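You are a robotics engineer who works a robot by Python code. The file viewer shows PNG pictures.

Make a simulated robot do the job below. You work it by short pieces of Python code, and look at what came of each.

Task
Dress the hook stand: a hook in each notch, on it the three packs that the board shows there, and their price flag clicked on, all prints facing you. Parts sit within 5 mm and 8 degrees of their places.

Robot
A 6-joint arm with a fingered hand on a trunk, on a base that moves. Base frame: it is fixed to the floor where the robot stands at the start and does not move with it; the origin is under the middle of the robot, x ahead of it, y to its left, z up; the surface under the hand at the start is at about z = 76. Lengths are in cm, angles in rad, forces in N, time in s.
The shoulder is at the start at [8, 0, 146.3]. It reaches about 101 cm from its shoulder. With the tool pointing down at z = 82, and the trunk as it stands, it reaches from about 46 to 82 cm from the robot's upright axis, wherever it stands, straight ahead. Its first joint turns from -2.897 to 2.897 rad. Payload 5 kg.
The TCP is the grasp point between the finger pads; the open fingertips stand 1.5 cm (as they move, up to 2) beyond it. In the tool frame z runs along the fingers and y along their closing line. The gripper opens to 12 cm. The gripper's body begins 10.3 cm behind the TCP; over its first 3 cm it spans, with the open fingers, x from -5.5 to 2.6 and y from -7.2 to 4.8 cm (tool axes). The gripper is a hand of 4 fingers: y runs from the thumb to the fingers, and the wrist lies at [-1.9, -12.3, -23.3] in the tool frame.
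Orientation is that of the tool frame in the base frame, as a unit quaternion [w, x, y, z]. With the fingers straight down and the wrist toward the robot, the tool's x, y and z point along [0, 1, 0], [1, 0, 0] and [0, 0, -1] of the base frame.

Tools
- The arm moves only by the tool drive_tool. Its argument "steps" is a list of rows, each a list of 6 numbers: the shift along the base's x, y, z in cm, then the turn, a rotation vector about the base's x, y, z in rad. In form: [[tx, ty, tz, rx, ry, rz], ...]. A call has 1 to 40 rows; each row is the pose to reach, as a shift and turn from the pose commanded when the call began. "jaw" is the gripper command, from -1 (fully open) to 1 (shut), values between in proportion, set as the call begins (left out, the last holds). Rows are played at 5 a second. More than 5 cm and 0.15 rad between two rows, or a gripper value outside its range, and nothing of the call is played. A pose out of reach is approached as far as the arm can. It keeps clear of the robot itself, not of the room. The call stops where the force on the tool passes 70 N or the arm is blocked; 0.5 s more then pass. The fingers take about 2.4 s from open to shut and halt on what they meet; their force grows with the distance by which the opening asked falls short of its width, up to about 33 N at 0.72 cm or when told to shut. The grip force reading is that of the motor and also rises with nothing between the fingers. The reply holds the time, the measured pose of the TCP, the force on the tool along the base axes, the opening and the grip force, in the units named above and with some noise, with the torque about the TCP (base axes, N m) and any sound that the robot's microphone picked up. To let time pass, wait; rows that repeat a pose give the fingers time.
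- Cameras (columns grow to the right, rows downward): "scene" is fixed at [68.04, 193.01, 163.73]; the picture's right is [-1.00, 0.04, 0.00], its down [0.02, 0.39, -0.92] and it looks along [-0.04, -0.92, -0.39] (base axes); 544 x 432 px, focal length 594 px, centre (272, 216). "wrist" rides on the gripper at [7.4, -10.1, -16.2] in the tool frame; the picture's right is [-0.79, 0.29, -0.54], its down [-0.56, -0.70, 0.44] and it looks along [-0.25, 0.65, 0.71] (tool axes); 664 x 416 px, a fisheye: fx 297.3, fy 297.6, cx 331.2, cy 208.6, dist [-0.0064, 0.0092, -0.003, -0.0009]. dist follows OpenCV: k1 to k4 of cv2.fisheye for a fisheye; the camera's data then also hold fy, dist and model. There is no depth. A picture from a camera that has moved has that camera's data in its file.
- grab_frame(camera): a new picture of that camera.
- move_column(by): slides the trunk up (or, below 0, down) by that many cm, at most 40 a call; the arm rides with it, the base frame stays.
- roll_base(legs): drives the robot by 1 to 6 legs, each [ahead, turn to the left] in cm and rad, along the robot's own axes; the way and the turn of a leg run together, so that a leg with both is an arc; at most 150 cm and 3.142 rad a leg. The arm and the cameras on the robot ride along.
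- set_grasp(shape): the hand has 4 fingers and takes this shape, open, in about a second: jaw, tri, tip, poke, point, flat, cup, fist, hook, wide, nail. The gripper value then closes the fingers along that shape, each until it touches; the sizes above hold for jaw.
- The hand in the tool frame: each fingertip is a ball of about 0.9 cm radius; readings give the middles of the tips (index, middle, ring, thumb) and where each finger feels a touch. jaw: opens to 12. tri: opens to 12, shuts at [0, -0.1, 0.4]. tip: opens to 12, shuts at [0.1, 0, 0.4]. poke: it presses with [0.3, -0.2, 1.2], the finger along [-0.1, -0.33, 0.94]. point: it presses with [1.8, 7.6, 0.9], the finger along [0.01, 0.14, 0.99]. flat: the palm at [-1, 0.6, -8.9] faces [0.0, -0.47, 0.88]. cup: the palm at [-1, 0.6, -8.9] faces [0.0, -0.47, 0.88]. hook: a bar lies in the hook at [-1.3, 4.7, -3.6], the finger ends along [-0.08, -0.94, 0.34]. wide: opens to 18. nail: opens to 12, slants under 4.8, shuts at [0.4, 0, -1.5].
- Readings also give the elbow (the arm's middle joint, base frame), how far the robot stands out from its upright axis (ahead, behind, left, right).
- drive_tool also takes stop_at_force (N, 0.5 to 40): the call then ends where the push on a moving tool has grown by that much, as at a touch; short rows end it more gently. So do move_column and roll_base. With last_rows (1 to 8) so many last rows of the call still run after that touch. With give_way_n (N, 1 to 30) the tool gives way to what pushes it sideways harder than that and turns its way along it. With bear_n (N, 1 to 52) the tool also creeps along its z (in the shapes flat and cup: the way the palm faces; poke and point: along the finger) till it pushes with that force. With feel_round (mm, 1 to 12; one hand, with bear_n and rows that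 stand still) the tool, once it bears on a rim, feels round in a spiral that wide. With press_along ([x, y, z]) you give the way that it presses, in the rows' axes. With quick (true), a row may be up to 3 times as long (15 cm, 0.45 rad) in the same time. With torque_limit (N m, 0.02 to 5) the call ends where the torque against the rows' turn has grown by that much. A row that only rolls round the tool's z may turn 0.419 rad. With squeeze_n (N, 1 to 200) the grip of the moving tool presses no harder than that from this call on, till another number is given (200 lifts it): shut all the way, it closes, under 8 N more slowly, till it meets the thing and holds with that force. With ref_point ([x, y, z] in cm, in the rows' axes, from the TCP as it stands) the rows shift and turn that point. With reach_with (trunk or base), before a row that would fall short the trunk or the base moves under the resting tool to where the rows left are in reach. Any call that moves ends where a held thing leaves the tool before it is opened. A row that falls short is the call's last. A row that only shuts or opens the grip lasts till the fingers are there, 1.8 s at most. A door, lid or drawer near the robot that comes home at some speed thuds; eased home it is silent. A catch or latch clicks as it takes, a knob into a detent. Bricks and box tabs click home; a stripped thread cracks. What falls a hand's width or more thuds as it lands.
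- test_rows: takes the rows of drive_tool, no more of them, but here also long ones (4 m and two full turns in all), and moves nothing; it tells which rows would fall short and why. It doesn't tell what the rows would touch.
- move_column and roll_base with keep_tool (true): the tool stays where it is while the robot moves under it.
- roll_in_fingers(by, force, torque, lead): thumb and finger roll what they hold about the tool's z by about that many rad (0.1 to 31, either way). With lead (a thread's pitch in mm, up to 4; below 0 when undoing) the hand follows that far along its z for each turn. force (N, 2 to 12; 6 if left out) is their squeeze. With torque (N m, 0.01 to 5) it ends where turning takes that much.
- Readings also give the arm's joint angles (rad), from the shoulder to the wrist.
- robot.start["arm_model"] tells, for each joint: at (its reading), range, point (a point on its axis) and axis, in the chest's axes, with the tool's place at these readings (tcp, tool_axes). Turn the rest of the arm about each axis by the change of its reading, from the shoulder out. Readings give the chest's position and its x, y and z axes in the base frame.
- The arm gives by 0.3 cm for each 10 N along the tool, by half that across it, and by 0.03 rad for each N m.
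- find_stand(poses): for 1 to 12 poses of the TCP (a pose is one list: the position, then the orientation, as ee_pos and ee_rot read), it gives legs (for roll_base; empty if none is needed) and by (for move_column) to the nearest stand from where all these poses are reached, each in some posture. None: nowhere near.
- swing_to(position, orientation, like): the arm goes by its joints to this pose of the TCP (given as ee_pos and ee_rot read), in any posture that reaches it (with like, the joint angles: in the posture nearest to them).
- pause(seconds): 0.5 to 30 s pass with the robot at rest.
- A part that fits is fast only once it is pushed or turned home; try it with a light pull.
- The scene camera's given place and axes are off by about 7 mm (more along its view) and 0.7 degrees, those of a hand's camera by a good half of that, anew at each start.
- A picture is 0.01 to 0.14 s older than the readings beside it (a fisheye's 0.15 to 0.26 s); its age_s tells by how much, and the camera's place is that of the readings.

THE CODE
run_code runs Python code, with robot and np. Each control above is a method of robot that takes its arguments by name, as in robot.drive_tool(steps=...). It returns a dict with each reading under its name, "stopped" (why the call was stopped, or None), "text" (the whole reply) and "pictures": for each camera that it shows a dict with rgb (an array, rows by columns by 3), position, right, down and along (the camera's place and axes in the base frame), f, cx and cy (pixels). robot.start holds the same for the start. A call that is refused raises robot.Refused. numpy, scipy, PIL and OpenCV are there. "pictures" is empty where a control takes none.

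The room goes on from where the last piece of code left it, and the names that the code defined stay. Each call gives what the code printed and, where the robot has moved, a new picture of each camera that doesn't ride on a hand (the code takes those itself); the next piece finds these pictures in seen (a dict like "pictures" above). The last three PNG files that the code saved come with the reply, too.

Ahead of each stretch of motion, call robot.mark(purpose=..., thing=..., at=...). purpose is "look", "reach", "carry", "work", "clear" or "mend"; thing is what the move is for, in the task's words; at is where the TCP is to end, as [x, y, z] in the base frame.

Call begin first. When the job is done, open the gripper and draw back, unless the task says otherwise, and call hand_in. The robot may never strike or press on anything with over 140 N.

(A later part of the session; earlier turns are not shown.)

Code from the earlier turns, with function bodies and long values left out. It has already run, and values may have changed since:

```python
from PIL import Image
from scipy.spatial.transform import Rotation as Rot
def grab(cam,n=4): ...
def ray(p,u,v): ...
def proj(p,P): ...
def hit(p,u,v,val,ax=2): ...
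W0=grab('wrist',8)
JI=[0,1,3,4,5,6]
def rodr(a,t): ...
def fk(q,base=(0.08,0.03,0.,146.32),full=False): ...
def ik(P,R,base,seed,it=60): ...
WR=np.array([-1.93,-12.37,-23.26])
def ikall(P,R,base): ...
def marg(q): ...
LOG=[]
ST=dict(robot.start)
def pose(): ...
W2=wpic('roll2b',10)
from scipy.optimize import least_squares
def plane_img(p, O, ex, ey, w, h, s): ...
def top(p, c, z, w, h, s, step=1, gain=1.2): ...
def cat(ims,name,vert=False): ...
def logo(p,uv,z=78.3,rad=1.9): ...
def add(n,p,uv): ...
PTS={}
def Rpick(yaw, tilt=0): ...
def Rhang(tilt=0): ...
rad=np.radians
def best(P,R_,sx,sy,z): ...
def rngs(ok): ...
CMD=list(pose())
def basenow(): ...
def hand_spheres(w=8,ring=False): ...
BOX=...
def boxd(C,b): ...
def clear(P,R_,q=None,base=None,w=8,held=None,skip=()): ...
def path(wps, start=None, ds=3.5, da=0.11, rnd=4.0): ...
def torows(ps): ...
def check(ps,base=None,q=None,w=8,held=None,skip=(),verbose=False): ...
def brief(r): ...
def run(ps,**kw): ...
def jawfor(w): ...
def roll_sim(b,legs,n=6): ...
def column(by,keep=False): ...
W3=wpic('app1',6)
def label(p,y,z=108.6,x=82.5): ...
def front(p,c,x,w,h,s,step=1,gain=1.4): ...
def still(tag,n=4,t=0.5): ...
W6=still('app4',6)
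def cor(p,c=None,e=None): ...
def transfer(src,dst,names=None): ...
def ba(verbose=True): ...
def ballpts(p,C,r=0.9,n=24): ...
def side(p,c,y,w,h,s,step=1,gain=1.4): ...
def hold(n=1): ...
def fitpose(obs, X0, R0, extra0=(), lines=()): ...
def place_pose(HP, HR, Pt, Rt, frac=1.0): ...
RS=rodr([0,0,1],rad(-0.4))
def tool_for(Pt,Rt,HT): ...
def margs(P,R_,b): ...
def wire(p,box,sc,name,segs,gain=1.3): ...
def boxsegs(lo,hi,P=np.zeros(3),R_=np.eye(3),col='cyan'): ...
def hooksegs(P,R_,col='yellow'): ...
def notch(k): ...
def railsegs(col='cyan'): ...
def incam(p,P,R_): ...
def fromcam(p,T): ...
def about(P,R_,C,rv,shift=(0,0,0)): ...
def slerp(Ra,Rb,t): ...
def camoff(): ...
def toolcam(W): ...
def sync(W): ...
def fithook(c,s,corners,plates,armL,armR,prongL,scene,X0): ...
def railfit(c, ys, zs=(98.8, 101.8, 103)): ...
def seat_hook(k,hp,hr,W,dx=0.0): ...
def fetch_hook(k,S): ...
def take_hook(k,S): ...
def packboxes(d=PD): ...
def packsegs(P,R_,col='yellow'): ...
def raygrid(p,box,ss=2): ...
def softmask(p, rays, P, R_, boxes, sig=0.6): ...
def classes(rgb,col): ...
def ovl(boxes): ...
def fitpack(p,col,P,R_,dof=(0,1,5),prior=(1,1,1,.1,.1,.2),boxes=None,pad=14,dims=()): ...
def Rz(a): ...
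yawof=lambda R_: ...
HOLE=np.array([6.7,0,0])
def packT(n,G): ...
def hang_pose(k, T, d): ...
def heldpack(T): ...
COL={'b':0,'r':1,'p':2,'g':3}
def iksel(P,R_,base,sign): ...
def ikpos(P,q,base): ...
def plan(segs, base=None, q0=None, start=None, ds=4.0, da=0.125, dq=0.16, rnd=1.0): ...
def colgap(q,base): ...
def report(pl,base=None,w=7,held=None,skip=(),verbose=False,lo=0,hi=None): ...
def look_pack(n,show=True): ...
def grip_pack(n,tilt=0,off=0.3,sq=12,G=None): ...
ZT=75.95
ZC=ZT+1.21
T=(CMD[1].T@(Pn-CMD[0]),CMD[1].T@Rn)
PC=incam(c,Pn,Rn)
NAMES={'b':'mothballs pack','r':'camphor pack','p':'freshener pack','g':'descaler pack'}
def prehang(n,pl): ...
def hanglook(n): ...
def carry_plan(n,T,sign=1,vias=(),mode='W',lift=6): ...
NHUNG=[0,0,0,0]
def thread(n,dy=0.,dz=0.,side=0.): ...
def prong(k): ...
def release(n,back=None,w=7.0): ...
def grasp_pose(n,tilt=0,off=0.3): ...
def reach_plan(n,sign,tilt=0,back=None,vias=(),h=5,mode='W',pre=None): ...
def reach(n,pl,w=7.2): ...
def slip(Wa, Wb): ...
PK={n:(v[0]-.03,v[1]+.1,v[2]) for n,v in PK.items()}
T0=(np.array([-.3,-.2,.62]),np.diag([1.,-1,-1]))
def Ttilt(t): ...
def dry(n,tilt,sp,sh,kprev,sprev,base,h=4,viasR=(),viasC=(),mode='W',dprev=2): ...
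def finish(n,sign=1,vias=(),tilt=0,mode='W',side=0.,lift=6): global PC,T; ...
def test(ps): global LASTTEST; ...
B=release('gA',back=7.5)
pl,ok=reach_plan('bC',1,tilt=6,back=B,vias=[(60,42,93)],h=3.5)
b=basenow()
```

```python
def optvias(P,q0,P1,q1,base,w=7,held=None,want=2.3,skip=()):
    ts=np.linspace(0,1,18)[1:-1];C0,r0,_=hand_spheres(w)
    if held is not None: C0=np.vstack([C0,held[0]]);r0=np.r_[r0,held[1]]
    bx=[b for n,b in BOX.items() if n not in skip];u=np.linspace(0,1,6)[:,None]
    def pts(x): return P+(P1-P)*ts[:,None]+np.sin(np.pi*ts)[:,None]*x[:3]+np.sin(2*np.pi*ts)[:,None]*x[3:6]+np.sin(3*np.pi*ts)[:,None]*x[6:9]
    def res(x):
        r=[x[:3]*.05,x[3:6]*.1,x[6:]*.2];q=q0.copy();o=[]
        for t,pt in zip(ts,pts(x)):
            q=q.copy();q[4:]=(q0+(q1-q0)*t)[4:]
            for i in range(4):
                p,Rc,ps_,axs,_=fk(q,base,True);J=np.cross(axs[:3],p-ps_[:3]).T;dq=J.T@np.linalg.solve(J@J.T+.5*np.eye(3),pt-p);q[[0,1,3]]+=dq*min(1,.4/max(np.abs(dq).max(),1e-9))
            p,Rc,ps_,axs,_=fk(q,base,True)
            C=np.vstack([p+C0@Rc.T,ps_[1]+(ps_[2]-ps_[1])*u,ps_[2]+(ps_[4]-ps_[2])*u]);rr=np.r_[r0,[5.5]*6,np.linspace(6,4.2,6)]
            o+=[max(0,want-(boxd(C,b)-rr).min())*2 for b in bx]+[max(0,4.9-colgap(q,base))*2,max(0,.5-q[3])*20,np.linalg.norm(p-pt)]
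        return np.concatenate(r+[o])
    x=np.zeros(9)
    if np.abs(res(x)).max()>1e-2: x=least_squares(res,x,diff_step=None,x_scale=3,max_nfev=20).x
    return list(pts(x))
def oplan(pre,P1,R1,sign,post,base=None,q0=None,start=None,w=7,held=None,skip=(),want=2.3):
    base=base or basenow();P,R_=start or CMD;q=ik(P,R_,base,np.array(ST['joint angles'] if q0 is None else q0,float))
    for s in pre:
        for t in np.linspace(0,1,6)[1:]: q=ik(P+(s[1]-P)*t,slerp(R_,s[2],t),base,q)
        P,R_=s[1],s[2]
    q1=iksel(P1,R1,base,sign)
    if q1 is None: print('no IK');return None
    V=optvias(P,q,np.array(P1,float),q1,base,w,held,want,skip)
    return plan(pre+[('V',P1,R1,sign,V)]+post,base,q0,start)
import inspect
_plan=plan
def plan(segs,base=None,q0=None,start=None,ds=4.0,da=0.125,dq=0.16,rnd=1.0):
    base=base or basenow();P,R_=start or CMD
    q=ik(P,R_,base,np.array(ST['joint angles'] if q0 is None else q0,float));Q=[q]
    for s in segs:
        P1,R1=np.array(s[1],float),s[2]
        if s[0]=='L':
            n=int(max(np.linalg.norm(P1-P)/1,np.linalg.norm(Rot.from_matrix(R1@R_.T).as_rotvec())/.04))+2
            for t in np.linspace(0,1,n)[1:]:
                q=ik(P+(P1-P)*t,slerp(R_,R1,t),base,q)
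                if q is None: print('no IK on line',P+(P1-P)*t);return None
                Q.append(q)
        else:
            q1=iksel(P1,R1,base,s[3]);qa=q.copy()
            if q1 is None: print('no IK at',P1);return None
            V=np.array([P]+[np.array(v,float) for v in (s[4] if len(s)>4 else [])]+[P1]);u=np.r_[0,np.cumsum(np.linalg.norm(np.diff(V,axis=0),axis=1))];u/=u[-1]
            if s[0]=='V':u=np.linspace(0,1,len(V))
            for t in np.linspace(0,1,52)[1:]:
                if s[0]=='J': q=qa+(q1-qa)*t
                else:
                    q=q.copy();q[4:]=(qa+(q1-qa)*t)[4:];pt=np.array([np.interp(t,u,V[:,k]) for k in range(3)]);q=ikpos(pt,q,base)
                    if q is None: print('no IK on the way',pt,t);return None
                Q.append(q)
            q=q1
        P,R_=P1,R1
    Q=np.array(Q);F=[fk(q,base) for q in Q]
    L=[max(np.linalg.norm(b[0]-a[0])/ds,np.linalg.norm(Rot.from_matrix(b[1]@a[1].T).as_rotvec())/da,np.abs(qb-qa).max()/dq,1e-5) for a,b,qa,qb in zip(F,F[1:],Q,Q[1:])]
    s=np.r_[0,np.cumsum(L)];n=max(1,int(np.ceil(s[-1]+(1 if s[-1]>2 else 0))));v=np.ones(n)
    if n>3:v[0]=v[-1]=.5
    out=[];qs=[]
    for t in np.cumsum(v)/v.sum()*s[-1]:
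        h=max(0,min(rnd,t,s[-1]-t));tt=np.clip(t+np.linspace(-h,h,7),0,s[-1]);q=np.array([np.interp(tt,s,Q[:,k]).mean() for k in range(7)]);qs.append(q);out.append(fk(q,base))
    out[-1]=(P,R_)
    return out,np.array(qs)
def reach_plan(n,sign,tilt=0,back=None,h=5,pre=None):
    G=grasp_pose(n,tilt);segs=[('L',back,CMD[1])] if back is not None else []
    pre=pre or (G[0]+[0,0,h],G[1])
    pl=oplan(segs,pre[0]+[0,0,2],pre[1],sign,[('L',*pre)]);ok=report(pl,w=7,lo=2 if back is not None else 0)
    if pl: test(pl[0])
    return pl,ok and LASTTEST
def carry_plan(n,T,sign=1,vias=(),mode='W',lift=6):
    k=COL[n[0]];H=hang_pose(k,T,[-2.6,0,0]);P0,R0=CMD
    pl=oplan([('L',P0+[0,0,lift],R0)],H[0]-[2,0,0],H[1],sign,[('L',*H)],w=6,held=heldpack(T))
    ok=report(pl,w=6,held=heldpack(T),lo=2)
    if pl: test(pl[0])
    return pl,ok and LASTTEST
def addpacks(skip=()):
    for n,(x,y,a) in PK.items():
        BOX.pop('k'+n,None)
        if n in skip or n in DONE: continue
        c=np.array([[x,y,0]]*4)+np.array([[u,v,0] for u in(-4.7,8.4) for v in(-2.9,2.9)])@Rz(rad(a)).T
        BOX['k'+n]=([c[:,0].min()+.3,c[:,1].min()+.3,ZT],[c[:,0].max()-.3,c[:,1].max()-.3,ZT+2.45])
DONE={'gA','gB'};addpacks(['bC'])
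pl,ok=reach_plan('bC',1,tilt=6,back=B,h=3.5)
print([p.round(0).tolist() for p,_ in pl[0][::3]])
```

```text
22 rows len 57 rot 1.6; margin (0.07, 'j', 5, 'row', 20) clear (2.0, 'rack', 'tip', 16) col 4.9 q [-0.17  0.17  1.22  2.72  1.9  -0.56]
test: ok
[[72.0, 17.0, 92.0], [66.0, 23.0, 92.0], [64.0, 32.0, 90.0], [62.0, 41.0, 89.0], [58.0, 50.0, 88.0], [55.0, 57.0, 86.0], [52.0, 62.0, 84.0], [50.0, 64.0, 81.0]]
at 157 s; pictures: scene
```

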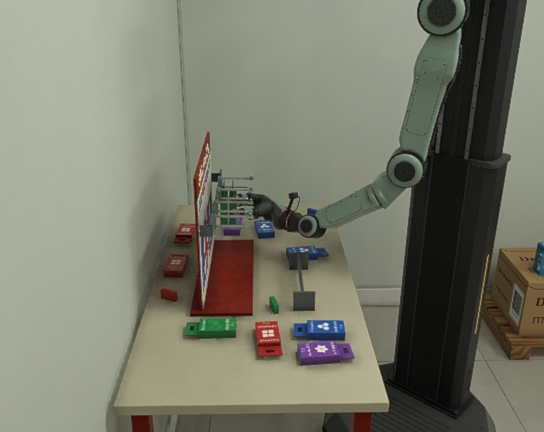

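```python
_hs=hand_spheres
def hand_spheres(w=8,ring=False):
    C,r,n=_hs(w,ring);return np.vstack([C,[[-4.3,3.2,-9],[-4.2,3,-4.8],[-3.9,.2,-4.8],[-3.3,-.7,-6.8]]]),np.r_[r,[1.3,1.3,1.2,1]],n+['ring']*4
def cycle(n,pl,sign=1,tilt=0,side=0.,lift=6):
    reach(n,pl);ok=finish(n,sign,tilt=tilt,side=side,lift=lift);print('threaded',ok)
    if ok: DONE.add(n)
    return ok
pl,ok=reach_plan('bC',1,tilt=6,back=B,h=3.5)
if ok: cycle('bC',pl,1,tilt=6,lift=4.5)
```

```text
22 rows len 57 rot 1.6; margin (0.07, 'j', 5, 'row', 20) clear (2.0, 'rack', 'tip', 16) col 4.9 q [-0.17  0.17  1.22  2.72  1.9  -0.56]
test: ok
ee_pos=[49.77, 64.17, 81.61] force=[0.8, -0.1, -0.5] torque=[0.04, 0.0, 0.03] grip_width=7.24 gripper_force=0.0  {"joints allow a turn about the tool's z of": [0.175, -1.571]}
  err [-0.36  0.07  0.33] [ 0.003 -0.003 -0.001]
[-0.173, 0.164, 0.0, 1.243, 2.716, 1.906, -0.557]
bC above pos [49.79, 64.15, 81.64] F [-0.1, -0.4, 0.4] T [-0.01, 0.03, -0.03] w 7.24
sync [-0.15 -0.11  0.33] [ 0.002 -0.003  0.003]
bC [49.84 64.34 -3.04] -> [50.03 64.02 -2.57]
ee_pos=[50.3, 63.91, 77.71] force=[-0.6, -0.4, 1.1] torque=[-0.04, 0.0, 0.02] grip_width=7.25 gripper_force=0.2  {'touch': [None, [-1.73, 4.39, 1.52], None, None], "joints allow a turn about the tool's z of": [0.175, -1.92]}
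  err [-0.02  0.12 -0.07] [ 0.001  0.005 -0.005]
ee_pos=[50.29, 63.94, 77.71] force=[-0.1, 0.1, 0.8] torque=[-0.04, 0.02, 0.01] grip_width=5.26 gripper_force=11.9  {'mean force': [-0.29, -0.07, 0.6], 'touch': [[1.07, 2.7, 0.43], [-1.21, 2.68, 0.37], None, [0.0, -2.94, 0.46]], "joints allow a turn about the tool's z of": [0.175, -1.92]}
  err [-0.03  0.15 -0.07] [ 0.001  0.003 -0.005]
bC shut pos [50.26, 63.9, 77.73] F [-0.4, -0.4, 1.5] T [-0.05, 0.01, 0.0] w 5.02
[[1.18, 3.37, 0.58], [-1.1, 3.41, 0.51], [-3.24, -0.75, -7.45], [0.03, -3.81, 0.43]] [[1.17, 2.67, 0.56], [-1.14, 2.68, 0.54], None, [0.0, -3.12, 0.38]] 12.3
sync [ 0.11  0.17 -0.1 ] [-0.001  0.004 -0.004]
pack [50.01 64.01 77.07] [-0.3  0.   0.6]
16 rows len 29 rot 1.6; margin (0.12, 'j', 5, 'row', 2) clear (1.1, 'arm1', 'held', 15) col 12.0 q [0.1  0.03 0.87 1.38 1.44 0.76]
test: ok
ee_pos=[66.88, 47.31, 92.94] force=[0.5, 0.0, 0.2] torque=[0.0, 0.02, 0.0] grip_width=4.96 gripper_force=12.1  {'touch': [[1.03, 2.74, 0.52], [-1.08, 2.63, 0.5], None, [-0.04, -3.18, 0.44]], "joints allow a turn about the tool's z of": [1.222, -0.349]}
  err [-0.04 -0.03  0.04] [-0.004 -0.004 -0.   ]
[0.094, 0.035, 0.0, 0.862, 1.372, 1.45, 0.766]
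bC pre pos [66.91, 47.3, 92.97] F [-0.9, 0.1, -0.2] T [0.02, 0.02, 0.0] w 4.96
sync [-0.09  0.13 -0.1 ] [-0.004 -0.003 -0.002]
hole - tip [-2.7   0.17 -0.1 ] [[1.08, 2.71, 0.44], [-1.1, 2.69, 0.52], None, [0.08, -3.13, 0.47]]
print shift 0 0 corr 0.98
9 rows; margin (0.03, 'j', 3, 'row', 8) clear (3.5, 'board', 'tip', 7) maxstep 0.14 q [0.27 0.4  0.   0.28 1.21 1.39 1.01]
ee_pos=[76.96, 47.12, 92.81] force=[-0.3, 0.1, 1.0] torque=[0.02, -0.01, -0.02] grip_width=4.96 gripper_force=11.9  {'touch': [[1.24, 2.69, 0.52], [-1.13, 2.61, 0.53], None, [0.08, -3.08, 0.35]], "joints allow a turn about the tool's z of": [1.571, 0.0]}
  err [ 0.09 -0.15  0.21] [ 0.005 -0.004  0.007]
bC on pos [76.96, 47.14, 92.8] F [0.4, -0.3, 0.8] T [0.03, 0.01, 0.02] w 4.96
[0.21, 0.16, 0.46]
hole - tip [ 7.44 -0.08 -0.3 ]
threaded True
at 176 s; pictures: scene, a.png
```

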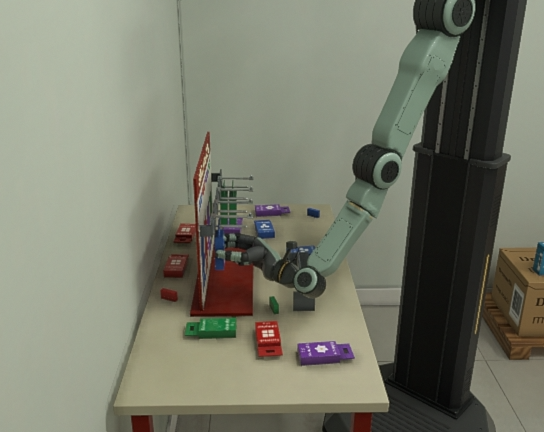

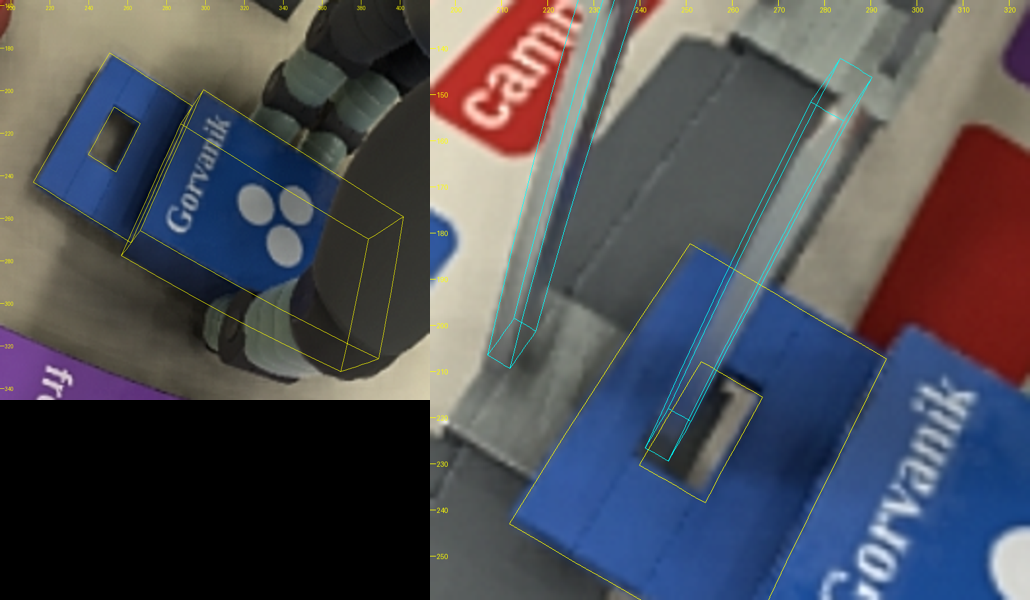

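```python
B=release('bC',back=7.5);addpacks(['rB'])
pl,ok=reach_plan('rB',-1,back=B)
if ok: cycle('rB',pl,1)
```

```text
ee_pos=[76.95, 47.13, 92.78] force=[0.1, 0.0, 0.1] torque=[0.03, 0.0, 0.0] grip_width=7.21 gripper_force=0.0  {'mean force': [0.02, 0.03, 0.19], "joints allow a turn about the tool's z of": [1.571, 0.0]}
  err [ 0.08 -0.14  0.18] [ 0.005 -0.001  0.007]
24 rows len 29 rot 2.4; margin (0.08, 'j', 3, 'row', 0) clear (3.1, 'packs1', 'tip', 2) col 4.9 q [ 0.17  0.04  1.44 -0.4  -0.95  0.7 ]
test: ok
ee_pos=[65.21, 66.58, 82.85] force=[0.0, -0.3, -0.9] torque=[-0.02, 0.01, 0.04] grip_width=7.31 gripper_force=0.0  {"joints allow a turn about the tool's z of": [1.745, -2.443]}
  err [ 0.07 -0.06  0.07] [-0.006  0.003 -0.005]
[0.168, 0.044, 0.0, 1.443, -0.398, -0.96, 0.695]
rB above pos [65.22, 66.58, 82.83] F [0.0, -1.1, -0.4] T [-0.03, 0.01, -0.03] w 7.31
sync [ 0.11 -0.07 -0.  ] [-0.003  0.001 -0.001]
rB [64.95 66.33 94.26] -> [64.99 66.12 94.08]
ee_pos=[65.03, 66.24, 77.88] force=[-0.3, -0.1, -0.7] torque=[0.0, -0.01, -0.01] grip_width=7.31 gripper_force=0.0  {"joints allow a turn about the tool's z of": [1.396, -1.92]}
  err [-0.15 -0.19  0.1 ] [-0.003  0.003 -0.002]
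ee_pos=[65.03, 66.24, 77.87] force=[-0.3, -0.7, 0.1] torque=[-0.01, -0.02, 0.01] grip_width=5.26 gripper_force=11.9  {'mean force': [0.15, 0.24, 0.15], 'touch': [[1.11, 2.61, 0.53], [-1.04, 2.64, 0.53], None, [0.03, -3.2, 0.34]], "joints allow a turn about the tool's z of": [1.396, -1.92]}
  err [-0.15 -0.19  0.09] [-0.003  0.003 -0.002]
rB shut pos [65.03, 66.24, 77.84] F [0.0, 0.3, 0.3] T [-0.03, -0.01, -0.01] w 5.1
[[1.11, 3.26, 0.49], [-1.06, 3.19, 0.46], [-3.36, -0.72, -7.3], [0.09, -3.91, 0.32]] [[1.18, 2.63, 0.49], [-1.06, 2.49, 0.54], None, [-0.01, -3.22, 0.28]] 11.9
sync [-0.11 -0.2  -0.02] [-0.003  0.003  0.   ]
pack [64.97 66.02 77.02] [-0.3  0.5 -0.3]
22 rows len 36 rot 2.3; margin (0.84, 'j', 3, 'row', 21) clear (1.1, 'arm2', 'held', 21) col 4.9 q [ 0.41 -0.15  1.14  1.26  1.14  0.65]
test: ok
ee_pos=[66.96, 37.5, 92.87] force=[0.1, -0.2, -1.0] torque=[0.0, 0.03, -0.02] grip_width=5.07 gripper_force=11.9  {'touch': [[1.19, 2.57, 0.51], [-1.03, 2.44, 0.57], None, [-0.01, -3.18, 0.25]], "joints allow a turn about the tool's z of": [0.698, -0.873]}
  err [0.24 0.23 0.2 ] [ 0.    -0.007 -0.004]
[0.401, -0.143, 0.0, 1.136, 1.262, 1.15, 0.648]
rB pre pos [66.98, 37.5, 92.84] F [0.5, -1.4, -0.8] T [-0.02, 0.0, -0.03] w 5.07
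sync [ 0.18  0.27 -0.01] [-0.001 -0.005 -0.004]
hole - tip [-2.45  0.29 -0.  ] [[1.18, 2.58, 0.51], [-1.05, 2.56, 0.48], None, [0.05, -3.23, 0.31]]
print shift -1 1 corr 0.93
9 rows; margin (0.6, 'j', 3, 'row', 8) clear (2.0, 'packs1', 'thumb', 7) maxstep 0.05 q [0.52 0.1  0.   0.85 1.16 1.07 0.73]
ee_pos=[76.57, 37.05, 92.61] force=[0.5, -0.6, 0.6] torque=[0.01, 0.03, 0.0] grip_width=5.07 gripper_force=12.3  {'touch': [[1.14, 2.61, 0.49], [-1.08, 2.5, 0.55], None, [-0.07, -3.26, 0.23]], "joints allow a turn about the tool's z of": [1.396, -0.349]}
  err [-0.1  -0.15  0.24] [-0.001  0.005  0.006]
rB on pos [76.59, 37.05, 92.59] F [-0.5, -0.5, -1.3] T [0.0, 0.04, -0.01] w 5.07
[0.25, 0.07, -0.42]
hole - tip [ 7.19 -0.22 -0.27]
threaded True
at 198 s; pictures: scene, a.png
```

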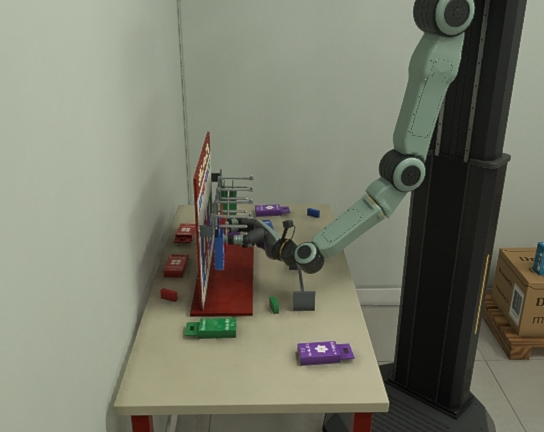

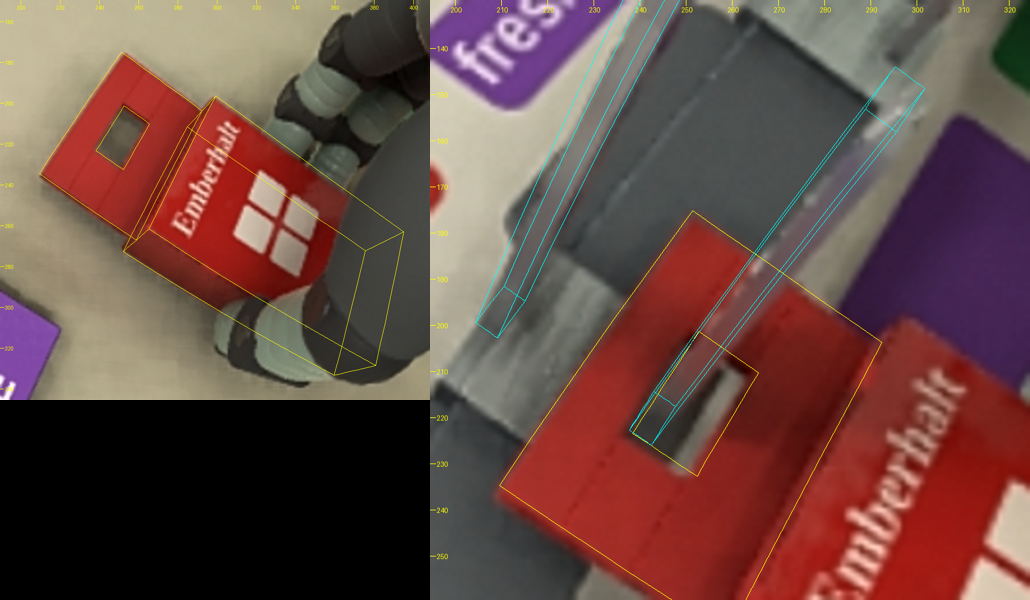

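```python
LASTD=[7.44,7.19,None,4.69]
def nextd(k): return 7.35 if LASTD[k] is None else LASTD[k]-2.5
def thread(n,dy=0.,dz=0.,side=0.):
    global DNOW
    k=COL[n[0]];d=nextd(k)
    ps=[hang_pose(k,T,[x,dy+side,dz]) for x in np.r_[-1.6,-.6,.4,np.linspace(1.3,d,max(2,int((d-1.4)/1.3)+1))]]+[hang_pose(k,T,[d,dy+side,dz-.3])]
    check(ps,w=6,skip=['prong%d'%(k+1)])
    robot.mark(purpose='carry',thing=NAMES[n[0]],at=ps[-1][0].tolist())
    r=run(ps,stop_at_force=3.5)
    W=still(n+' on',4);print(ST['mean force']);c=cor(W);P,R_=fromcam(c,PC);e=P+R_@HOLE-prong(k);print('hole - tip',e.round(2));DNOW=(e[0]+d)/2 if not r['stopped'] else e[0]
    wire(c,(195,130,325,260),7,'a.png',packsegs(P,R_)[12:]+hooksegs(notch(k)+[0,0,.17],RS,'cyan')[24:],gain=1.5)
    return r
def release(n,back=7.5,w=7.0):
    k=COL[n[0]];d=DNOW;LASTD[k]=d;NHUNG[k]+=1;P0,R0=CMD
    B=P0+RS@np.array([-back,0,0]);robot.mark(purpose='clear',thing=NAMES[n[0]],at=B.tolist())
    r=run(hold(1),jaw=jawfor(w));print(r.get('touch'))
    N=notch(k);BOX['packs%d'%(k+1)]=([prong(k)[0]+d-1.3,N[1]-3,87.4],[79.5,N[1]+3,97.1]);BOX['tabs%d'%(k+1)]=([prong(k)[0]+d-.2,N[1]-3,97],[78,N[1]+3,100.7])
    return B
DNOW=7.25
B=release('rB');addpacks(['pC'])
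for sg in (-1,1): pl,ok=reach_plan('pC',sg,back=B)
pl,ok=reach_plan('pC',-1,back=B)
if ok: cycle('pC',pl,1,side=.1)
```

```text
ee_pos=[76.57, 37.05, 92.6] force=[0.2, -0.4, 0.0] torque=[-0.01, 0.01, -0.03] grip_width=6.94 gripper_force=0.0  {'mean force': [-0.05, -0.17, -0.32], "joints allow a turn about the tool's z of": [1.396, -0.349]}
  err [-0.1  -0.15  0.23] [0.003 0.005 0.004]
None
31 rows len 49 rot 3.4; margin (0.62, 'j', 3, 'row', 0) clear (2.9, 'packs1', 'tip', 8) col 4.9 q [ 0.24  0.07  1.41  0.61 -1.23 -1.26]
test: would fall short: row 30 (row 30: joint 4 at its end (1 is at the shoulder); short by 1.1 cm and 4.922 rad; another posture of the arm reaches the last pose; with reach_with the robot looks for a place from which the rows are in reach)
fingertips at the last pose, as now bent (base frame): [[50.7, 78.3, 82.4], [53.0, 78.6, 82.4], [55.7, 73.7, 89.5], [52.8, 69.6, 82.6]]
32 rows len 48 rot 3.3; margin (0.33, 'j', 4, 'row', 31) clear (2.3, 'rack', 'palm', 9) col 9.3 q [ 0.24  0.07  1.41 -2.53  1.23  1.89]
test: would fall short: row 31 (row 31: the arm is stretched; short by 0.9 cm and 4.241 rad; another posture of the arm reaches the last pose; with reach_with the robot looks for a place from which the rows are in reach)
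fingertips at the last pose, as now bent (base frame): [[50.7, 78.3, 82.4], [53.0, 78.6, 82.4], [55.7, 73.7, 89.5], [52.8, 69.6, 82.6]]
31 rows len 49 rot 3.4; margin (0.62, 'j', 3, 'row', 0) clear (2.9, 'packs1', 'tip', 8) col 4.9 q [ 0.24  0.07  1.41  0.61 -1.23 -1.26]
test: would fall short: row 30 (row 30: joint 4 at its end (1 is at the shoulder); short by 1.1 cm and 4.922 rad; another posture of the arm reaches the last pose; with reach_with the robot looks for a place from which the rows are in reach)
fingertips at the last pose, as now bent (base frame): [[50.7, 78.3, 82.4], [53.0, 78.6, 82.4], [55.7, 73.7, 89.5], [52.8, 69.6, 82.6]]
at 199 s; pictures: scene
```

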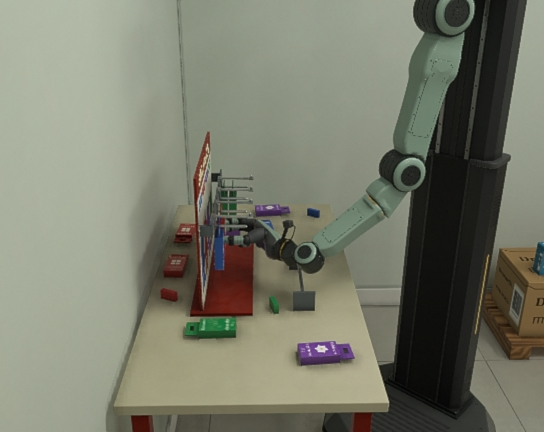

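```python
def torows(ps):
    out=[];prev=np.zeros(3)
    for p,r in ps:
        rv=Rot.from_matrix(r@CMD[1].T).as_rotvec();a=np.linalg.norm(rv)
        if a>1:
            alt=rv*(1-2*np.pi/a)
            if np.linalg.norm(alt-prev)<np.linalg.norm(rv-prev): rv=alt
        prev=rv;out.append(np.r_[p-CMD[0],rv].tolist())
    return out
_run=run
def run(ps,**kw):
    try: return _run(ps,**kw)
    except robot.Refused as e:
        print('refused:',str(e)[:200])
        if len(ps)<12: raise
        h=len(ps)//2;r=_run(ps[:h],**kw)
        return r if r['stopped'] else _run(ps[h:],**kw)
pl,ok=reach_plan('pC',-1,back=B)
if ok: cycle('pC',pl,1,side=.1)
```

```text
31 rows len 49 rot 3.4; margin (0.62, 'j', 3, 'row', 0) clear (2.9, 'packs1', 'tip', 8) col 4.9 q [ 0.24  0.07  1.41  0.61 -1.23 -1.26]
test: ok
ee_pos=[52.3, 74.11, 82.73] force=[-0.1, -0.1, 0.5] torque=[0.0, -0.02, 0.03] grip_width=7.1 gripper_force=0.0  {"joints allow a turn about the tool's z of": [3.665, -2.094]}
  err [-0.16 -0.08 -0.05] [ 0.    -0.002 -0.002]
[0.236, 0.066, 0.0, 1.419, 0.607, -1.23, -1.25]
pC above pos [52.33, 74.11, 82.74] F [0.3, 1.1, -0.6] T [-0.01, 0.01, -0.01] w 7.1
sync [-0.28 -0.14  0.05] [-0.002 -0.004 -0.002]
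pC [ 52.78  74.   185.94] -> [ 52.65  73.85 185.82]
ee_pos=[52.46, 74.08, 78.01] force=[-0.8, -0.5, -0.6] torque=[0.0, 0.01, 0.01] grip_width=7.1 gripper_force=0.1  {"joints allow a turn about the tool's z of": [3.142, -1.222]}
  err [0.13 0.04 0.23] [-0.002  0.006  0.   ]
ee_pos=[52.46, 74.08, 78.02] force=[-0.7, 0.1, 1.4] torque=[-0.03, 0.0, -0.03] grip_width=5.18 gripper_force=12.0  {'mean force': [0.03, -0.09, 0.12], 'touch': [[1.14, 2.79, 0.54], [-1.08, 2.73, 0.35], None, [0.05, -2.99, 0.33]], "joints allow a turn about the tool's z of": [3.142, -1.222]}
  err [0.13 0.04 0.24] [-0.002  0.006  0.   ]
pC shut pos [52.47, 74.08, 78.02] F [0.0, 0.1, -0.4] T [-0.03, 0.02, 0.05] w 5.16
[[1.14, 3.32, 0.41], [-1.23, 3.46, 0.43], [-3.33, -0.71, -7.65], [0.01, -3.86, 0.29]] [[1.12, 2.66, 0.53], [-1.08, 2.75, 0.37], None, [-0.14, -2.96, 0.31]] 12.4
sync [0.05 0.2  0.07] [ 0.001  0.007 -0.   ]
pack [52.72 74.41 77.05] [2.7 0.7 0.7]
31 rows len 57 rot 3.5; margin (0.8, 'j', 5, 'row', 1) clear (1.1, 'arm3', 'held', 30) col 4.9 q [ 0.89 -0.21  1.21  0.81  0.75  0.93]
test: ok
ee_pos=[66.66, 27.31, 92.76] force=[0.8, 0.0, -0.1] torque=[-0.01, -0.04, -0.01] grip_width=5.03 gripper_force=12.2  {'touch': [[1.11, 2.71, 0.44], [-1.12, 2.74, 0.49], None, [0.05, -3.04, 0.39]], "joints allow a turn about the tool's z of": [0.524, -0.873]}
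  err [ 0.07 -0.17 -0.07] [ 0.001  0.    -0.002]
[0.892, -0.211, 0.0, 1.204, 0.803, 0.742, 0.934]
pC pre pos [66.77, 27.27, 92.67] F [0.5, 0.8, -1.4] T [-0.01, 0.0, 0.0] w 5.03
sync [ 0.06 -0.29 -0.36] [ 0.     0.001 -0.003]
hole - tip [-2.53 -0.27 -0.36] [[1.12, 2.72, 0.5], [-1.18, 2.69, 0.53], None, [-0.04, -2.97, 0.35]]
print shift 0 0 corr 0.92
9 rows; margin (0.7, 'j', 3, 'row', 8) clear (0.8, 'packs4', 'fing', 7) maxstep 0.05 q [0.85 0.04 0.   0.95 0.83 0.77 0.92]
ee_pos=[76.53, 27.68, 92.99] force=[0.3, 0.2, -0.9] torque=[0.0, 0.03, -0.01] grip_width=5.05 gripper_force=11.8  {'touch': [[1.05, 2.75, 0.51], [-1.14, 2.7, 0.53], None, [-0.02, -3.03, 0.4]], "joints allow a turn about the tool's z of": [0.524, -0.524]}
  err [-0.01  0.17  0.46] [-0.     0.003  0.005]
pC on pos [76.51, 27.68, 92.99] F [0.8, 0.5, 0.6] T [-0.01, -0.02, -0.03] w 5.05
[0.2, -0.04, -0.69]
hole - tip [ 7.32  0.25 -0.07]
threaded True
at 224 s; pictures: scene, a.png
```

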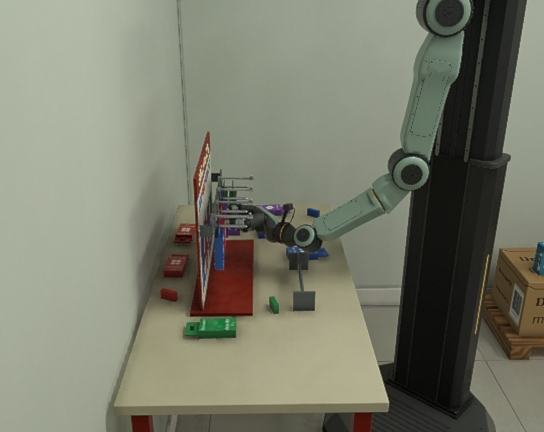

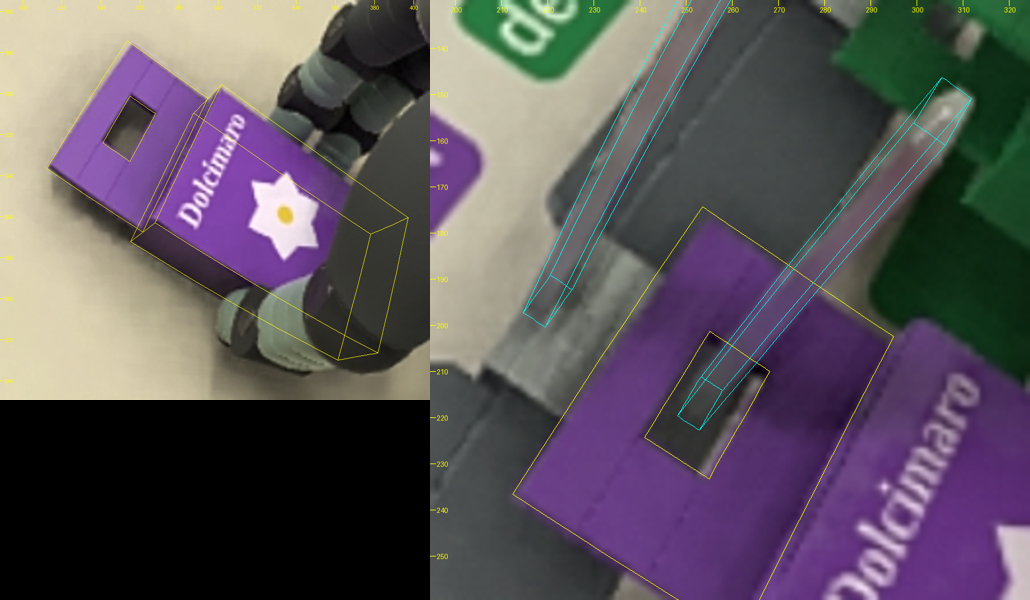

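```python
P0,R0=CMD;r=run([about(P0,R0,P0+R0@T[0],[0,0,-Rot.from_matrix(R0@Rhang(0).T@RS.T).as_rotvec()[2]],[0,-.15,-.27])])
B=release('pC',w=6.7)
def sync2(W):
    P,R_=toolcam(W);Pn=.4*P+.4*W['P']+.2*CMD[0];Rn=Rot.from_matrix([R_,W['R']]).mean().as_matrix();print('sync2',(Pn-CMD[0]).round(2));CMD[:]=[Pn,Rn]
def hanglook(n):
    k=COL[n[0]];W=still(n+' pre',5);sync2(W);c=cor(W);P,R_=fromcam(c,PC)
    print('hole - tip',(P+R_@HOLE-prong(k)).round(2))
    wire(c,(195,130,315,250),6,'a.png',packsegs(P,R_)[12:]+hooksegs(notch(k)+[0,0,.17],RS,'cyan')[24:],gain=1.5)
    return W
def grip_pack(n,tilt=0,off=0.3,sq=12,G=None):
    G=G or grasp_pose(n,tilt,off)
    r=run(path([G],ds=1.6),stop_at_force=6)
    if r['stopped']: return None
    r=run(hold(1),jaw=1,squeeze_n=sq)
    W=still(n+' shut',4);sync(W);x,y,a=PK[n];c=cor(W)
    Pn,Rn,box=fitpack(c,n[0],[x,y,ZC],Rz(rad(a)))
    print('pack',Pn.round(2),np.degrees(Rot.from_matrix(Rn@Rz(rad(a)).T).as_rotvec()).round(1))
    wire(c,box,4,'a.png',packsegs(Pn,Rn))
    return (CMD[1].T@(Pn-CMD[0]),CMD[1].T@Rn),incam(c,Pn,Rn)
def dry(n,tilt,sp,sh,kprev,sprev,base,h=4,dprev=4):
    k=COL[n[0]];Tt=Ttilt(tilt);G=grasp_pose(n,tilt);H=hang_pose(k,Tt,[-2.6,0,0]);addpacks([n])
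    print(n,'tilt',tilt,'signs',sprev,sp,sh,'z',base[3])
    qg=iksel(*G,base,sp)
    if qg is None: print('  no ik');return
    if kprev is not None:
        H0=hang_pose(kprev,T0,[dprev,0,0]);Bk=hang_pose(kprev,T0,[dprev-7.5,0,0]);q0=iksel(*H0,base,sprev)
        report(oplan([('L',*Bk)],G[0]+[0,0,h+2],G[1],sp,[('L',G[0]+[0,0,h],G[1]),('L',*G)],base,q0,H0),base,7,lo=3,hi=-2)
    report(oplan([('L',G[0]+[0,0,h+1],G[1])],H[0]-[2,0,0],H[1],sh,[('L',*H)],base,qg,G,6,heldpack(Tt)),base,6,heldpack(Tt),lo=2)
b=basenow()
dry('bA',0,-1,-1,2,1,b,3.5,7.3);dry('bA',0,-1,1,None,1,b,3.5)
for z in (135,138):
    dry('gC',10,1,1,0,-1,b[:3]+(z,));dry('gC',10,-1,1,0,-1,b[:3]+(z,));dry('bB',10,1,1,3,1,b[:3]+(z,),3,2.2)
```

```text
ee_pos=[76.58, 27.6, 92.66] force=[-0.8, 0.8, 0.9] torque=[-0.04, 0.0, 0.01] grip_width=5.05 gripper_force=12.2  {'touch': [[1.06, 2.69, 0.52], [-1.04, 2.74, 0.51], None, [0.03, -2.95, 0.38]], "joints allow a turn about the tool's z of": [0.873, -0.349]}
  err [0.03 0.21 0.4 ] [0.001 0.001 0.007]
ee_pos=[76.56, 27.6, 92.66] force=[-0.6, -1.0, -0.4] torque=[-0.03, 0.0, 0.0] grip_width=6.68 gripper_force=0.0  {'mean force': [-0.05, 0.19, 0.0], "joints allow a turn about the tool's z of": [0.873, -0.349]}
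  err [0.01 0.21 0.4 ] [0.001 0.001 0.007]
None
bA tilt 0 signs 1 -1 -1 z 153.34
37 rows len 31 rot 4.0; margin (0.12, 'j', 5, 'row', 33) clear (1.9, 'rack', 'fing', 34) col 6.1 q [ 1.54  0.32  0.91  0.39 -1.75 -2.5 ]
28 rows len 37 rot 3.1; margin (0.12, 'j', 5, 'row', 2) clear (1.1, 'arm1', 'held', 27) col 9.6 q [ 0.09 -0.03  1.03 -1.69 -1.39 -2.56]
bA tilt 0 signs 1 -1 1 z 153.34
35 rows len 43 rot 4.0; margin (0.15, 'j', 5, 'row', 1) clear (1.1, 'arm1', 'held', 34) col 4.8 q [ 0.09 -0.03  1.03  1.45  1.39  0.58]
gC tilt 10 signs -1 1 1 z 135
38 rows len 56 rot 3.8; margin (-0.12, 'j', 6, 'row', 0) clear (2.2, 'packs1', 'fing', 8) col 4.6 q [ 0.2   0.62  0.96  2.51  1.79 -1.01]
24 rows len 58 rot 1.8; margin (0.13, 'j', 5, 'row', 2) clear (0.4, 'prong2', 'held', 15) col 4.0 q [ 1.25 -0.29  1.73  0.65  0.33  1.03]
gC tilt 10 signs -1 -1 1 z 135
16 rows len 30 rot 1.4; margin (-0.12, 'j', 6, 'row', 0) clear (2.3, 'packs1', 'tip', 7) col 6.4 q [ 0.2   0.62  0.96 -0.64 -1.79  2.13]
26 rows len 68 rot 2.1; margin (0.13, 'j', 5, 'row', 1) clear (1.1, 'arm4', 'held', 25) col 4.4 q [ 1.25 -0.29  1.73  0.65  0.33  1.03]
bB tilt 10 signs 1 1 1 z 135
24 rows len 46 rot 2.2; margin (-0.03, 'j', 5, 'row', 20) clear (-1.2, 'arm4', 'fore', 21) col 6.3 q [ 1.33  0.71  0.78  2.61  1.91 -0.67]
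24 rows len 65 rot 2.4; margin (-0.01, 'j', 5, 'row', 2) clear (-1.2, 'arm4', 'fore', 2) col 4.9 q [ 0.11 -0.19  1.65  1.4   1.36  0.25]
gC tilt 10 signs -1 1 1 z 138
56 rows len 44 rot 6.4; margin (-0.06, 'j', 6, 'row', 0) clear (1.5, 'rack', 'cam', 28) col 4.8 q [ 0.2   0.64  0.84  2.52  1.7  -0.95]
25 rows len 61 rot 1.9; margin (0.19, 'j', 5, 'row', 2) clear (0.2, 'prong2', 'held', 16) col 4.2 q [ 1.25 -0.27  1.63  0.52  0.4   1.16]
gC tilt 10 signs -1 -1 1 z 138
49 rows len 32 rot 5.5; margin (-0.06, 'j', 6, 'row', 0) clear (2.3, 'rack', 'palm', 7) col 5.5 q [ 0.2   0.64  0.83 -0.63 -1.7   2.19]
26 rows len 70 rot 2.2; margin (0.2, 'j', 5, 'row', 1) clear (1.1, 'arm4', 'held', 25) col 4.2 q [ 1.25 -0.27  1.63  0.52  0.4   1.16]
bB tilt 10 signs 1 1 1 z 138
26 rows len 51 rot 2.5; margin (0.05, 'j', 5, 'row', 22) clear (-1.2, 'rail', 'wrist', 23) col 6.5 q [ 1.33  0.75  0.62  2.63  1.8  -0.6 ]
49 rows len 114 rot 4.4; margin (-1.88, 'j', 3, 'row', 26) clear (-5.5, 'table', 'wrist', 39) col 7.0 q [ 0.11 -0.17  1.54  1.39  1.38  0.33]
at 226 s; pictures: scene
```

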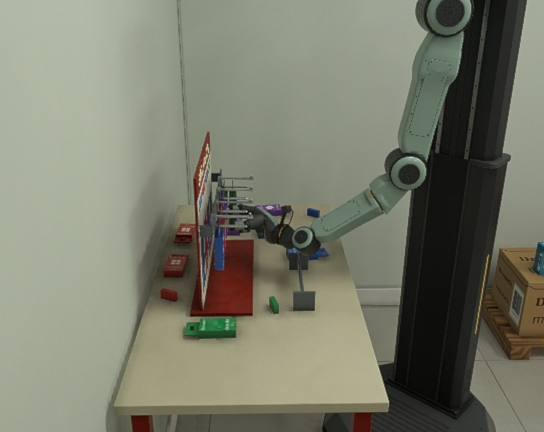

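```python
S17=grab('scene',16)
FD=np.array([.65,2.25,1.4])   # half sizes: thickness, width, height
def fitflag(views,col,x,y,a,dims=False):
    data=[]
    for p in views:
        c=cor(p);uv=proj(c,np.array([[x+i,y+j,ZT+k] for i in(-2.6,2.6) for j in(-2.6,2.6) for k in(0,2.9)]));H,W_=c['rgb'].shape[:2]
        box=(max(0,int(uv[:,0].min()-2)),max(0,int(uv[:,1].min()-2)),min(W_,int(uv[:,0].max()+3)),min(H,int(uv[:,1].max()+3)))
        pk,wt=classes(c['rgb'][box[1]:box[3],box[0]:box[2]],col);sel=wt>0;data.append((c,raygrid(c,box)[sel],pk[sel],box))
    def get(v):
        d=FD+(v[3:] if dims else 0);return np.array([x+v[0],y+v[1],ZT+d[2]]),Rz(rad(a)+v[2]),[(-d,d)]
    v=np.zeros(6 if dims else 3)
    for sig in (1.5,.5): v=least_squares(lambda v:np.concatenate([softmask(c,r,*get(v),sig)-pk for c,r,pk,_ in data]+[v*.5]),v,x_scale=.3).x
    P,R_,bx=get(v);print(col,P.round(2),round(a+np.degrees(v[2]),1),bx[0][1].round(2));return P,R_,bx[0],data
ims=[];FL={}
for col,views,g0 in [('g',[W6,W2,W3],(62.85,52,195)),('p',[W0,W3,W6],(83.6,-1,195)),('b',[S17,W6,W0],(45.8,-12.6,140)),('r',[S17],(92.5,45.5,240))]:
    P,R_,bx,data=fitflag(views,col,*g0,dims=col=='g');FL[col]=(P[0],P[1],yawof(R_))
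    if col=='g': FD=bx[1].copy()
    for c,_,_,box in data[:2]:
        box=(box[0]-2,box[1]-2,box[2]+2,box[3]+2);wire(c,box,300/(box[3]-box[1]),'t.png',boxsegs(*bx,P,R_,'yellow'),gain=1.5);ims.append(Image.open('t.png').convert('RGB'))
cat([cat(ims[:4],None),cat(ims[4:],None)],'a.png',True)
Pn,Rn,box=fitpack(cor(S17),'r',[92.3,26.3,ZC],Rz(rad(-92)),pad=4);print(Pn,yawof(Rn));PK['rC']=(Pn[0],Pn[1],yawof(Rn))
Pa,Ra,_=fitpack(cor(S17),'r',[92.1,2.9,ZC],Rz(rad(86)),pad=1);print(Pa,yawof(Ra))
wire(cor(S17),(150,215,205,305),7,'b.png',packsegs(Pn,Rn),gain=1.6)
import os;os.remove('t.png')
```

```text
g [63.06 51.91 77.29] 194.7 [0.6  2.37 1.34]
p [84.   -0.82 77.29] 194.2 [0.6  2.37 1.34]
b [ 45.84 -12.7   77.29] 51.6 [0.6  2.37 1.34]
r [92.37 45.67 77.29] 244.3 [0.6  2.37 1.34]
[92.542 28.972 77.16 ] -92.54461070755441
[91.718  3.267 77.16 ] 85.05557392322756
at 226 s; pictures: a.png, b.png
```

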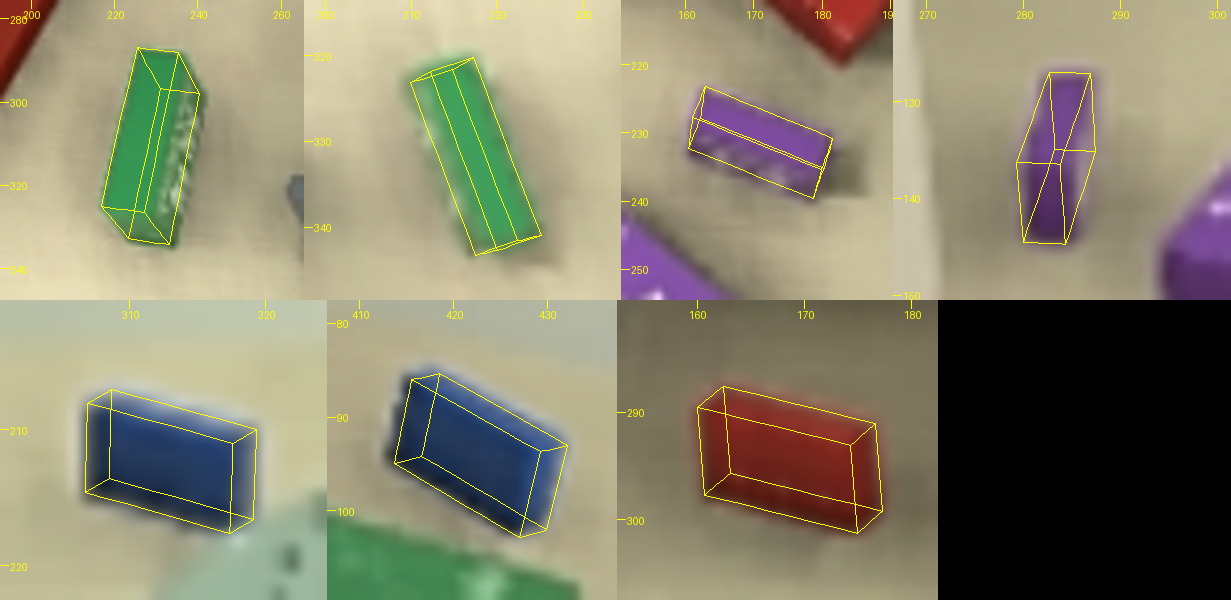

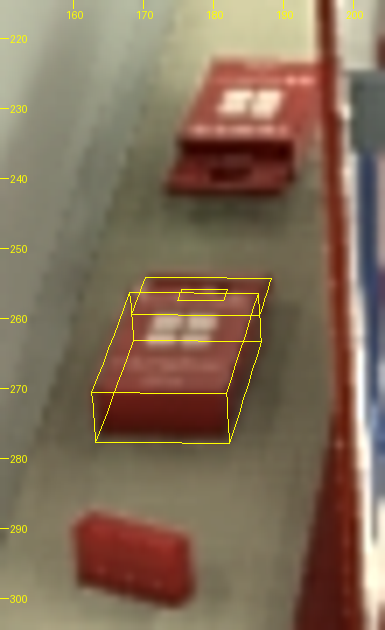

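```python
PK['rC']=(92.5,28.7,-92.5)
# wall: corner line seen in three views, floor line in two
def plane_of(p,a,b): n=np.cross(ray(p,*a),ray(p,*b));return n/np.linalg.norm(n),p['position']
def darkline(p,v,u0): 
    row=p['rgb'][v-2:v+3,u0-5:u0+6].astype(float).mean((0,2));w=np.clip(np.median(row)-row,0,None)**2;return (u0-5+(w*np.arange(11)).sum()/w.sum(),v)
A=[];bb=[]
for p,pts in [(cor(S17),[(20,179),(170,186)]),(cor(W6),[(10,308),(55,309)]),(cor(W3),[(10,321),(95,319)])]:
    for v,u in pts:
        d=ray(p,*darkline(p,v,u));n=np.array([-d[1],d[0]]);n/=np.linalg.norm(n);A.append(n);bb.append(n@p['position'][:2])
X=np.linalg.lstsq(np.array(A),np.array(bb),rcond=None)[0];print('corner',X,np.array(A)@X-bb)
print('table back edge',PTS['tabBR'],PTS['tabBL'],'front left',PTS['tabFL'])
c=cor(S17);print('near leg',hit(c,353,412,88,1),hit(c,371,412,88,1))
def Rtilt(yaw,tilt,roll=0): R_=Rpick(rad(yaw),rad(tilt));return rodr([np.cos(rad(yaw)),np.sin(rad(yaw)),0],rad(roll))@R_
def feas(P,R_,bs,w=7,skip=()):
    o=-9
    for q in ikall(P,R_,bs):
        m=min(marg(q),q[3]-.35);c=clear(P,R_,q,bs,w,None,skip)[0][0];o=max(o,min(m,(c-.8)/5+.08))
    return o
for k in [k for k in BOX if k[0]=='k']: BOX.pop(k)
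sk=('table',)
def bestpick(n,bs,tilts=(-10,0,8)):
    return max(min(feas(G[0]+[0,0,h],G[1],bs,7,sk) for h in (0,4)) for G in [grasp_pose(n,t) for t in tilts])
GrA=(np.array([92.15,.4,77.8]),Rpick(rad(99),0));GrC=(np.array([92.5,25.3,77.6]),Rtilt(-92.5-30,-42,0))
print('rC wrist',GrC[0]+GrC[1]@WR,clear(*GrC,w=8),'\nrA',clear(*GrA,w=7.4))
for sx,sy in [(24,5),(28,5),(32,5),(28,10),(32,10)]:
    for z in (120,128,134,140,146):
        bs=(sx-7.98,sy,0,z)
        v={n:bestpick(n,bs) for n in ('pA','pB','bB','bA')};v['rA']=feas(*GrA,bs,7,sk+('wall',));v['rC']=feas(*GrC,bs,7,sk+('wall',))
        for k in range(3): v['h%d'%(k+1)]=min(feas(*hang_pose(k,T0,[d,0,0]),bs,6,[n for n in BOX if n[:5] in('packs','prong')]) for d in (-4,4.8))
        print(sx,sy,z,' '.join(f"{n}:{m:.2f}" if m>0 else f"{n}:--  " for n,m in v.items()))
```

```text
corner [ 98.882 -71.412] [ 0.055 -0.065 -0.087 -0.012 -0.023  0.131]
table back edge [ 97.855 -25.107  75.921] [98.75  89.528 75.831] front left [39.125 90.299 75.786]
near leg [46.241 88.    71.352] [42.179 88.    71.246]
rC wrist [95.341  6.737 96.177] [(-0.6, 'wall', 'wrist'), (-0.2, 'table', 'tip'), (0.6, 'plate', 'fing'), (0.9, 'board', 'fing'), (5.8, 'packs4', 'palm'), (6.4, 'packs3', 'palm'), (8.9, 'rail', 'wrist'), (10.3, 'packs2', 'fing'), (12.3, 'tabs3', 'palm'), (12.6, 'tabs4', 'palm'), (13.6, 'prong3', 'palm'), (13.6, 'prong4', 'cuff'), (14.8, 'arm4', 'cuff'), (15.7, 'arm3', 'palm'), (15.7, 'tabs2', 'palm'), (18.1, 'prong2', 'palm'), (18.3, 'packs1', 'fing'), (19.5, 'arm2', 'palm'), (23.0, 'tabs1', 'ring'), (25.7, 'prong1', 'palm'), (26.5, 'arm1', 'palm'), (26.6, 'rack', 'fing')] 
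rA [(0.1, 'wall', 'fing'), (0.4, 'table', 'tip'), (2.0, 'board', 'cam'), (4.0, 'rail', 'cam'), (5.8, 'packs4', 'cam'), (6.3, 'tabs4', 'cam'), (8.9, 'plate', 'thumb'), (9.2, 'prong4', 'cam'), (10.0, 'arm4', 'cam'), (15.8, 'packs3', 'cam'), (16.0, 'tabs3', 'cam'), (18.9, 'prong3', 'cam'), (19.0, 'arm3', 'cam'), (25.8, 'packs2', 'cam'), (26.0, 'tabs2', 'cam'), (28.6, 'arm2', 'cam'), (28.7, 'prong2', 'cam'), (31.9, 'rack', 'cam'), (35.8, 'packs1', 'cam'), (35.9, 'tabs1', 'cam'), (38.4, 'arm1', 'cam'), (38.6, 'prong1', 'cam')]
24 5 120 pA:--   pB:--   bB:--   bA:--   rA:0.32 rC:--   h1:0.11 h2:0.19 h3:0.28
24 5 128 pA:--   pB:--   bB:--   bA:0.03 rA:0.32 rC:--   h1:0.10 h2:0.17 h3:0.27
24 5 134 pA:--   pB:--   bB:--   bA:0.10 rA:0.32 rC:--   h1:0.05 h2:0.17 h3:0.26
24 5 140 pA:--   pB:--   bB:--   bA:0.10 rA:0.32 rC:--   h1:--   h2:0.18 h3:0.27
24 5 146 pA:--   pB:0.08 bB:--   bA:0.10 rA:0.32 rC:--   h1:--   h2:--   h3:0.27
28 5 120 pA:--   pB:--   bB:--   bA:--   rA:0.32 rC:--   h1:0.05 h2:0.06 h3:--  
28 5 128 pA:--   pB:--   bB:--   bA:0.05 rA:0.32 rC:--   h1:0.04 h2:0.09 h3:0.18
28 5 134 pA:--   pB:--   bB:--   bA:0.10 rA:0.32 rC:--   h1:0.04 h2:0.09 h3:0.17
28 5 140 pA:--   pB:--   bB:--   bA:0.10 rA:0.32 rC:--   h1:--   h2:0.10 h3:0.17
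28 5 146 pA:--   pB:0.02 bB:--   bA:0.10 rA:0.32 rC:--   h1:--   h2:0.08 h3:0.18
32 5 120 pA:--   pB:--   bB:--   bA:--   rA:0.32 rC:--   h1:--   h2:--   h3:--  
32 5 128 pA:--   pB:--   bB:--   bA:0.04 rA:0.32 rC:--   h1:--   h2:0.01 h3:0.08
32 5 134 pA:--   pB:--   bB:--   bA:0.10 rA:0.32 rC:--   h1:--   h2:0.01 h3:0.07
32 5 140 pA:--   pB:--   bB:--   bA:0.10 rA:0.32 rC:--   h1:--   h2:0.02 h3:0.07
32 5 146 pA:--   pB:--   bB:--   bA:0.10 rA:0.32 rC:--   h1:--   h2:0.05 h3:0.09
28 10 120 pA:--   pB:--   bB:--   bA:--   rA:0.32 rC:--   h1:0.08 h2:--   h3:0.14
28 10 128 pA:--   pB:--   bB:--   bA:--   rA:0.32 rC:--   h1:0.06 h2:0.13 h3:0.23
28 10 134 pA:--   pB:--   bB:--   bA:0.09 rA:0.32 rC:--   h1:0.06 h2:0.13 h3:0.23
28 10 140 pA:--   pB:--   bB:--   bA:0.10 rA:0.32 rC:--   h1:0.08 h2:0.13 h3:0.23
28 10 146 pA:--   pB:0.02 bB:--   bA:0.10 rA:0.32 rC:--   h1:--   h2:0.15 h3:0.24
32 10 120 pA:--   pB:--   bB:--   bA:--   rA:0.32 rC:--   h1:0.01 h2:--   h3:--  
32 10 128 pA:--   pB:--   bB:--   bA:--   rA:0.32 rC:--   h1:--   h2:0.04 h3:0.12
32 10 134 pA:--   pB:--   bB:--   bA:0.10 rA:0.32 rC:--   h1:--   h2:0.03 h3:0.11
32 10 140 pA:--   pB:--   bB:--   bA:0.10 rA:0.32 rC:--   h1:0.00 h2:0.04 h3:0.11
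32 10 146 pA:--   pB:--   bB:--   bA:0.10 rA:0.32 rC:--   h1:--   h2:0.06 h3:0.13
at 226 s; pictures: none, as the robot has not moved
```

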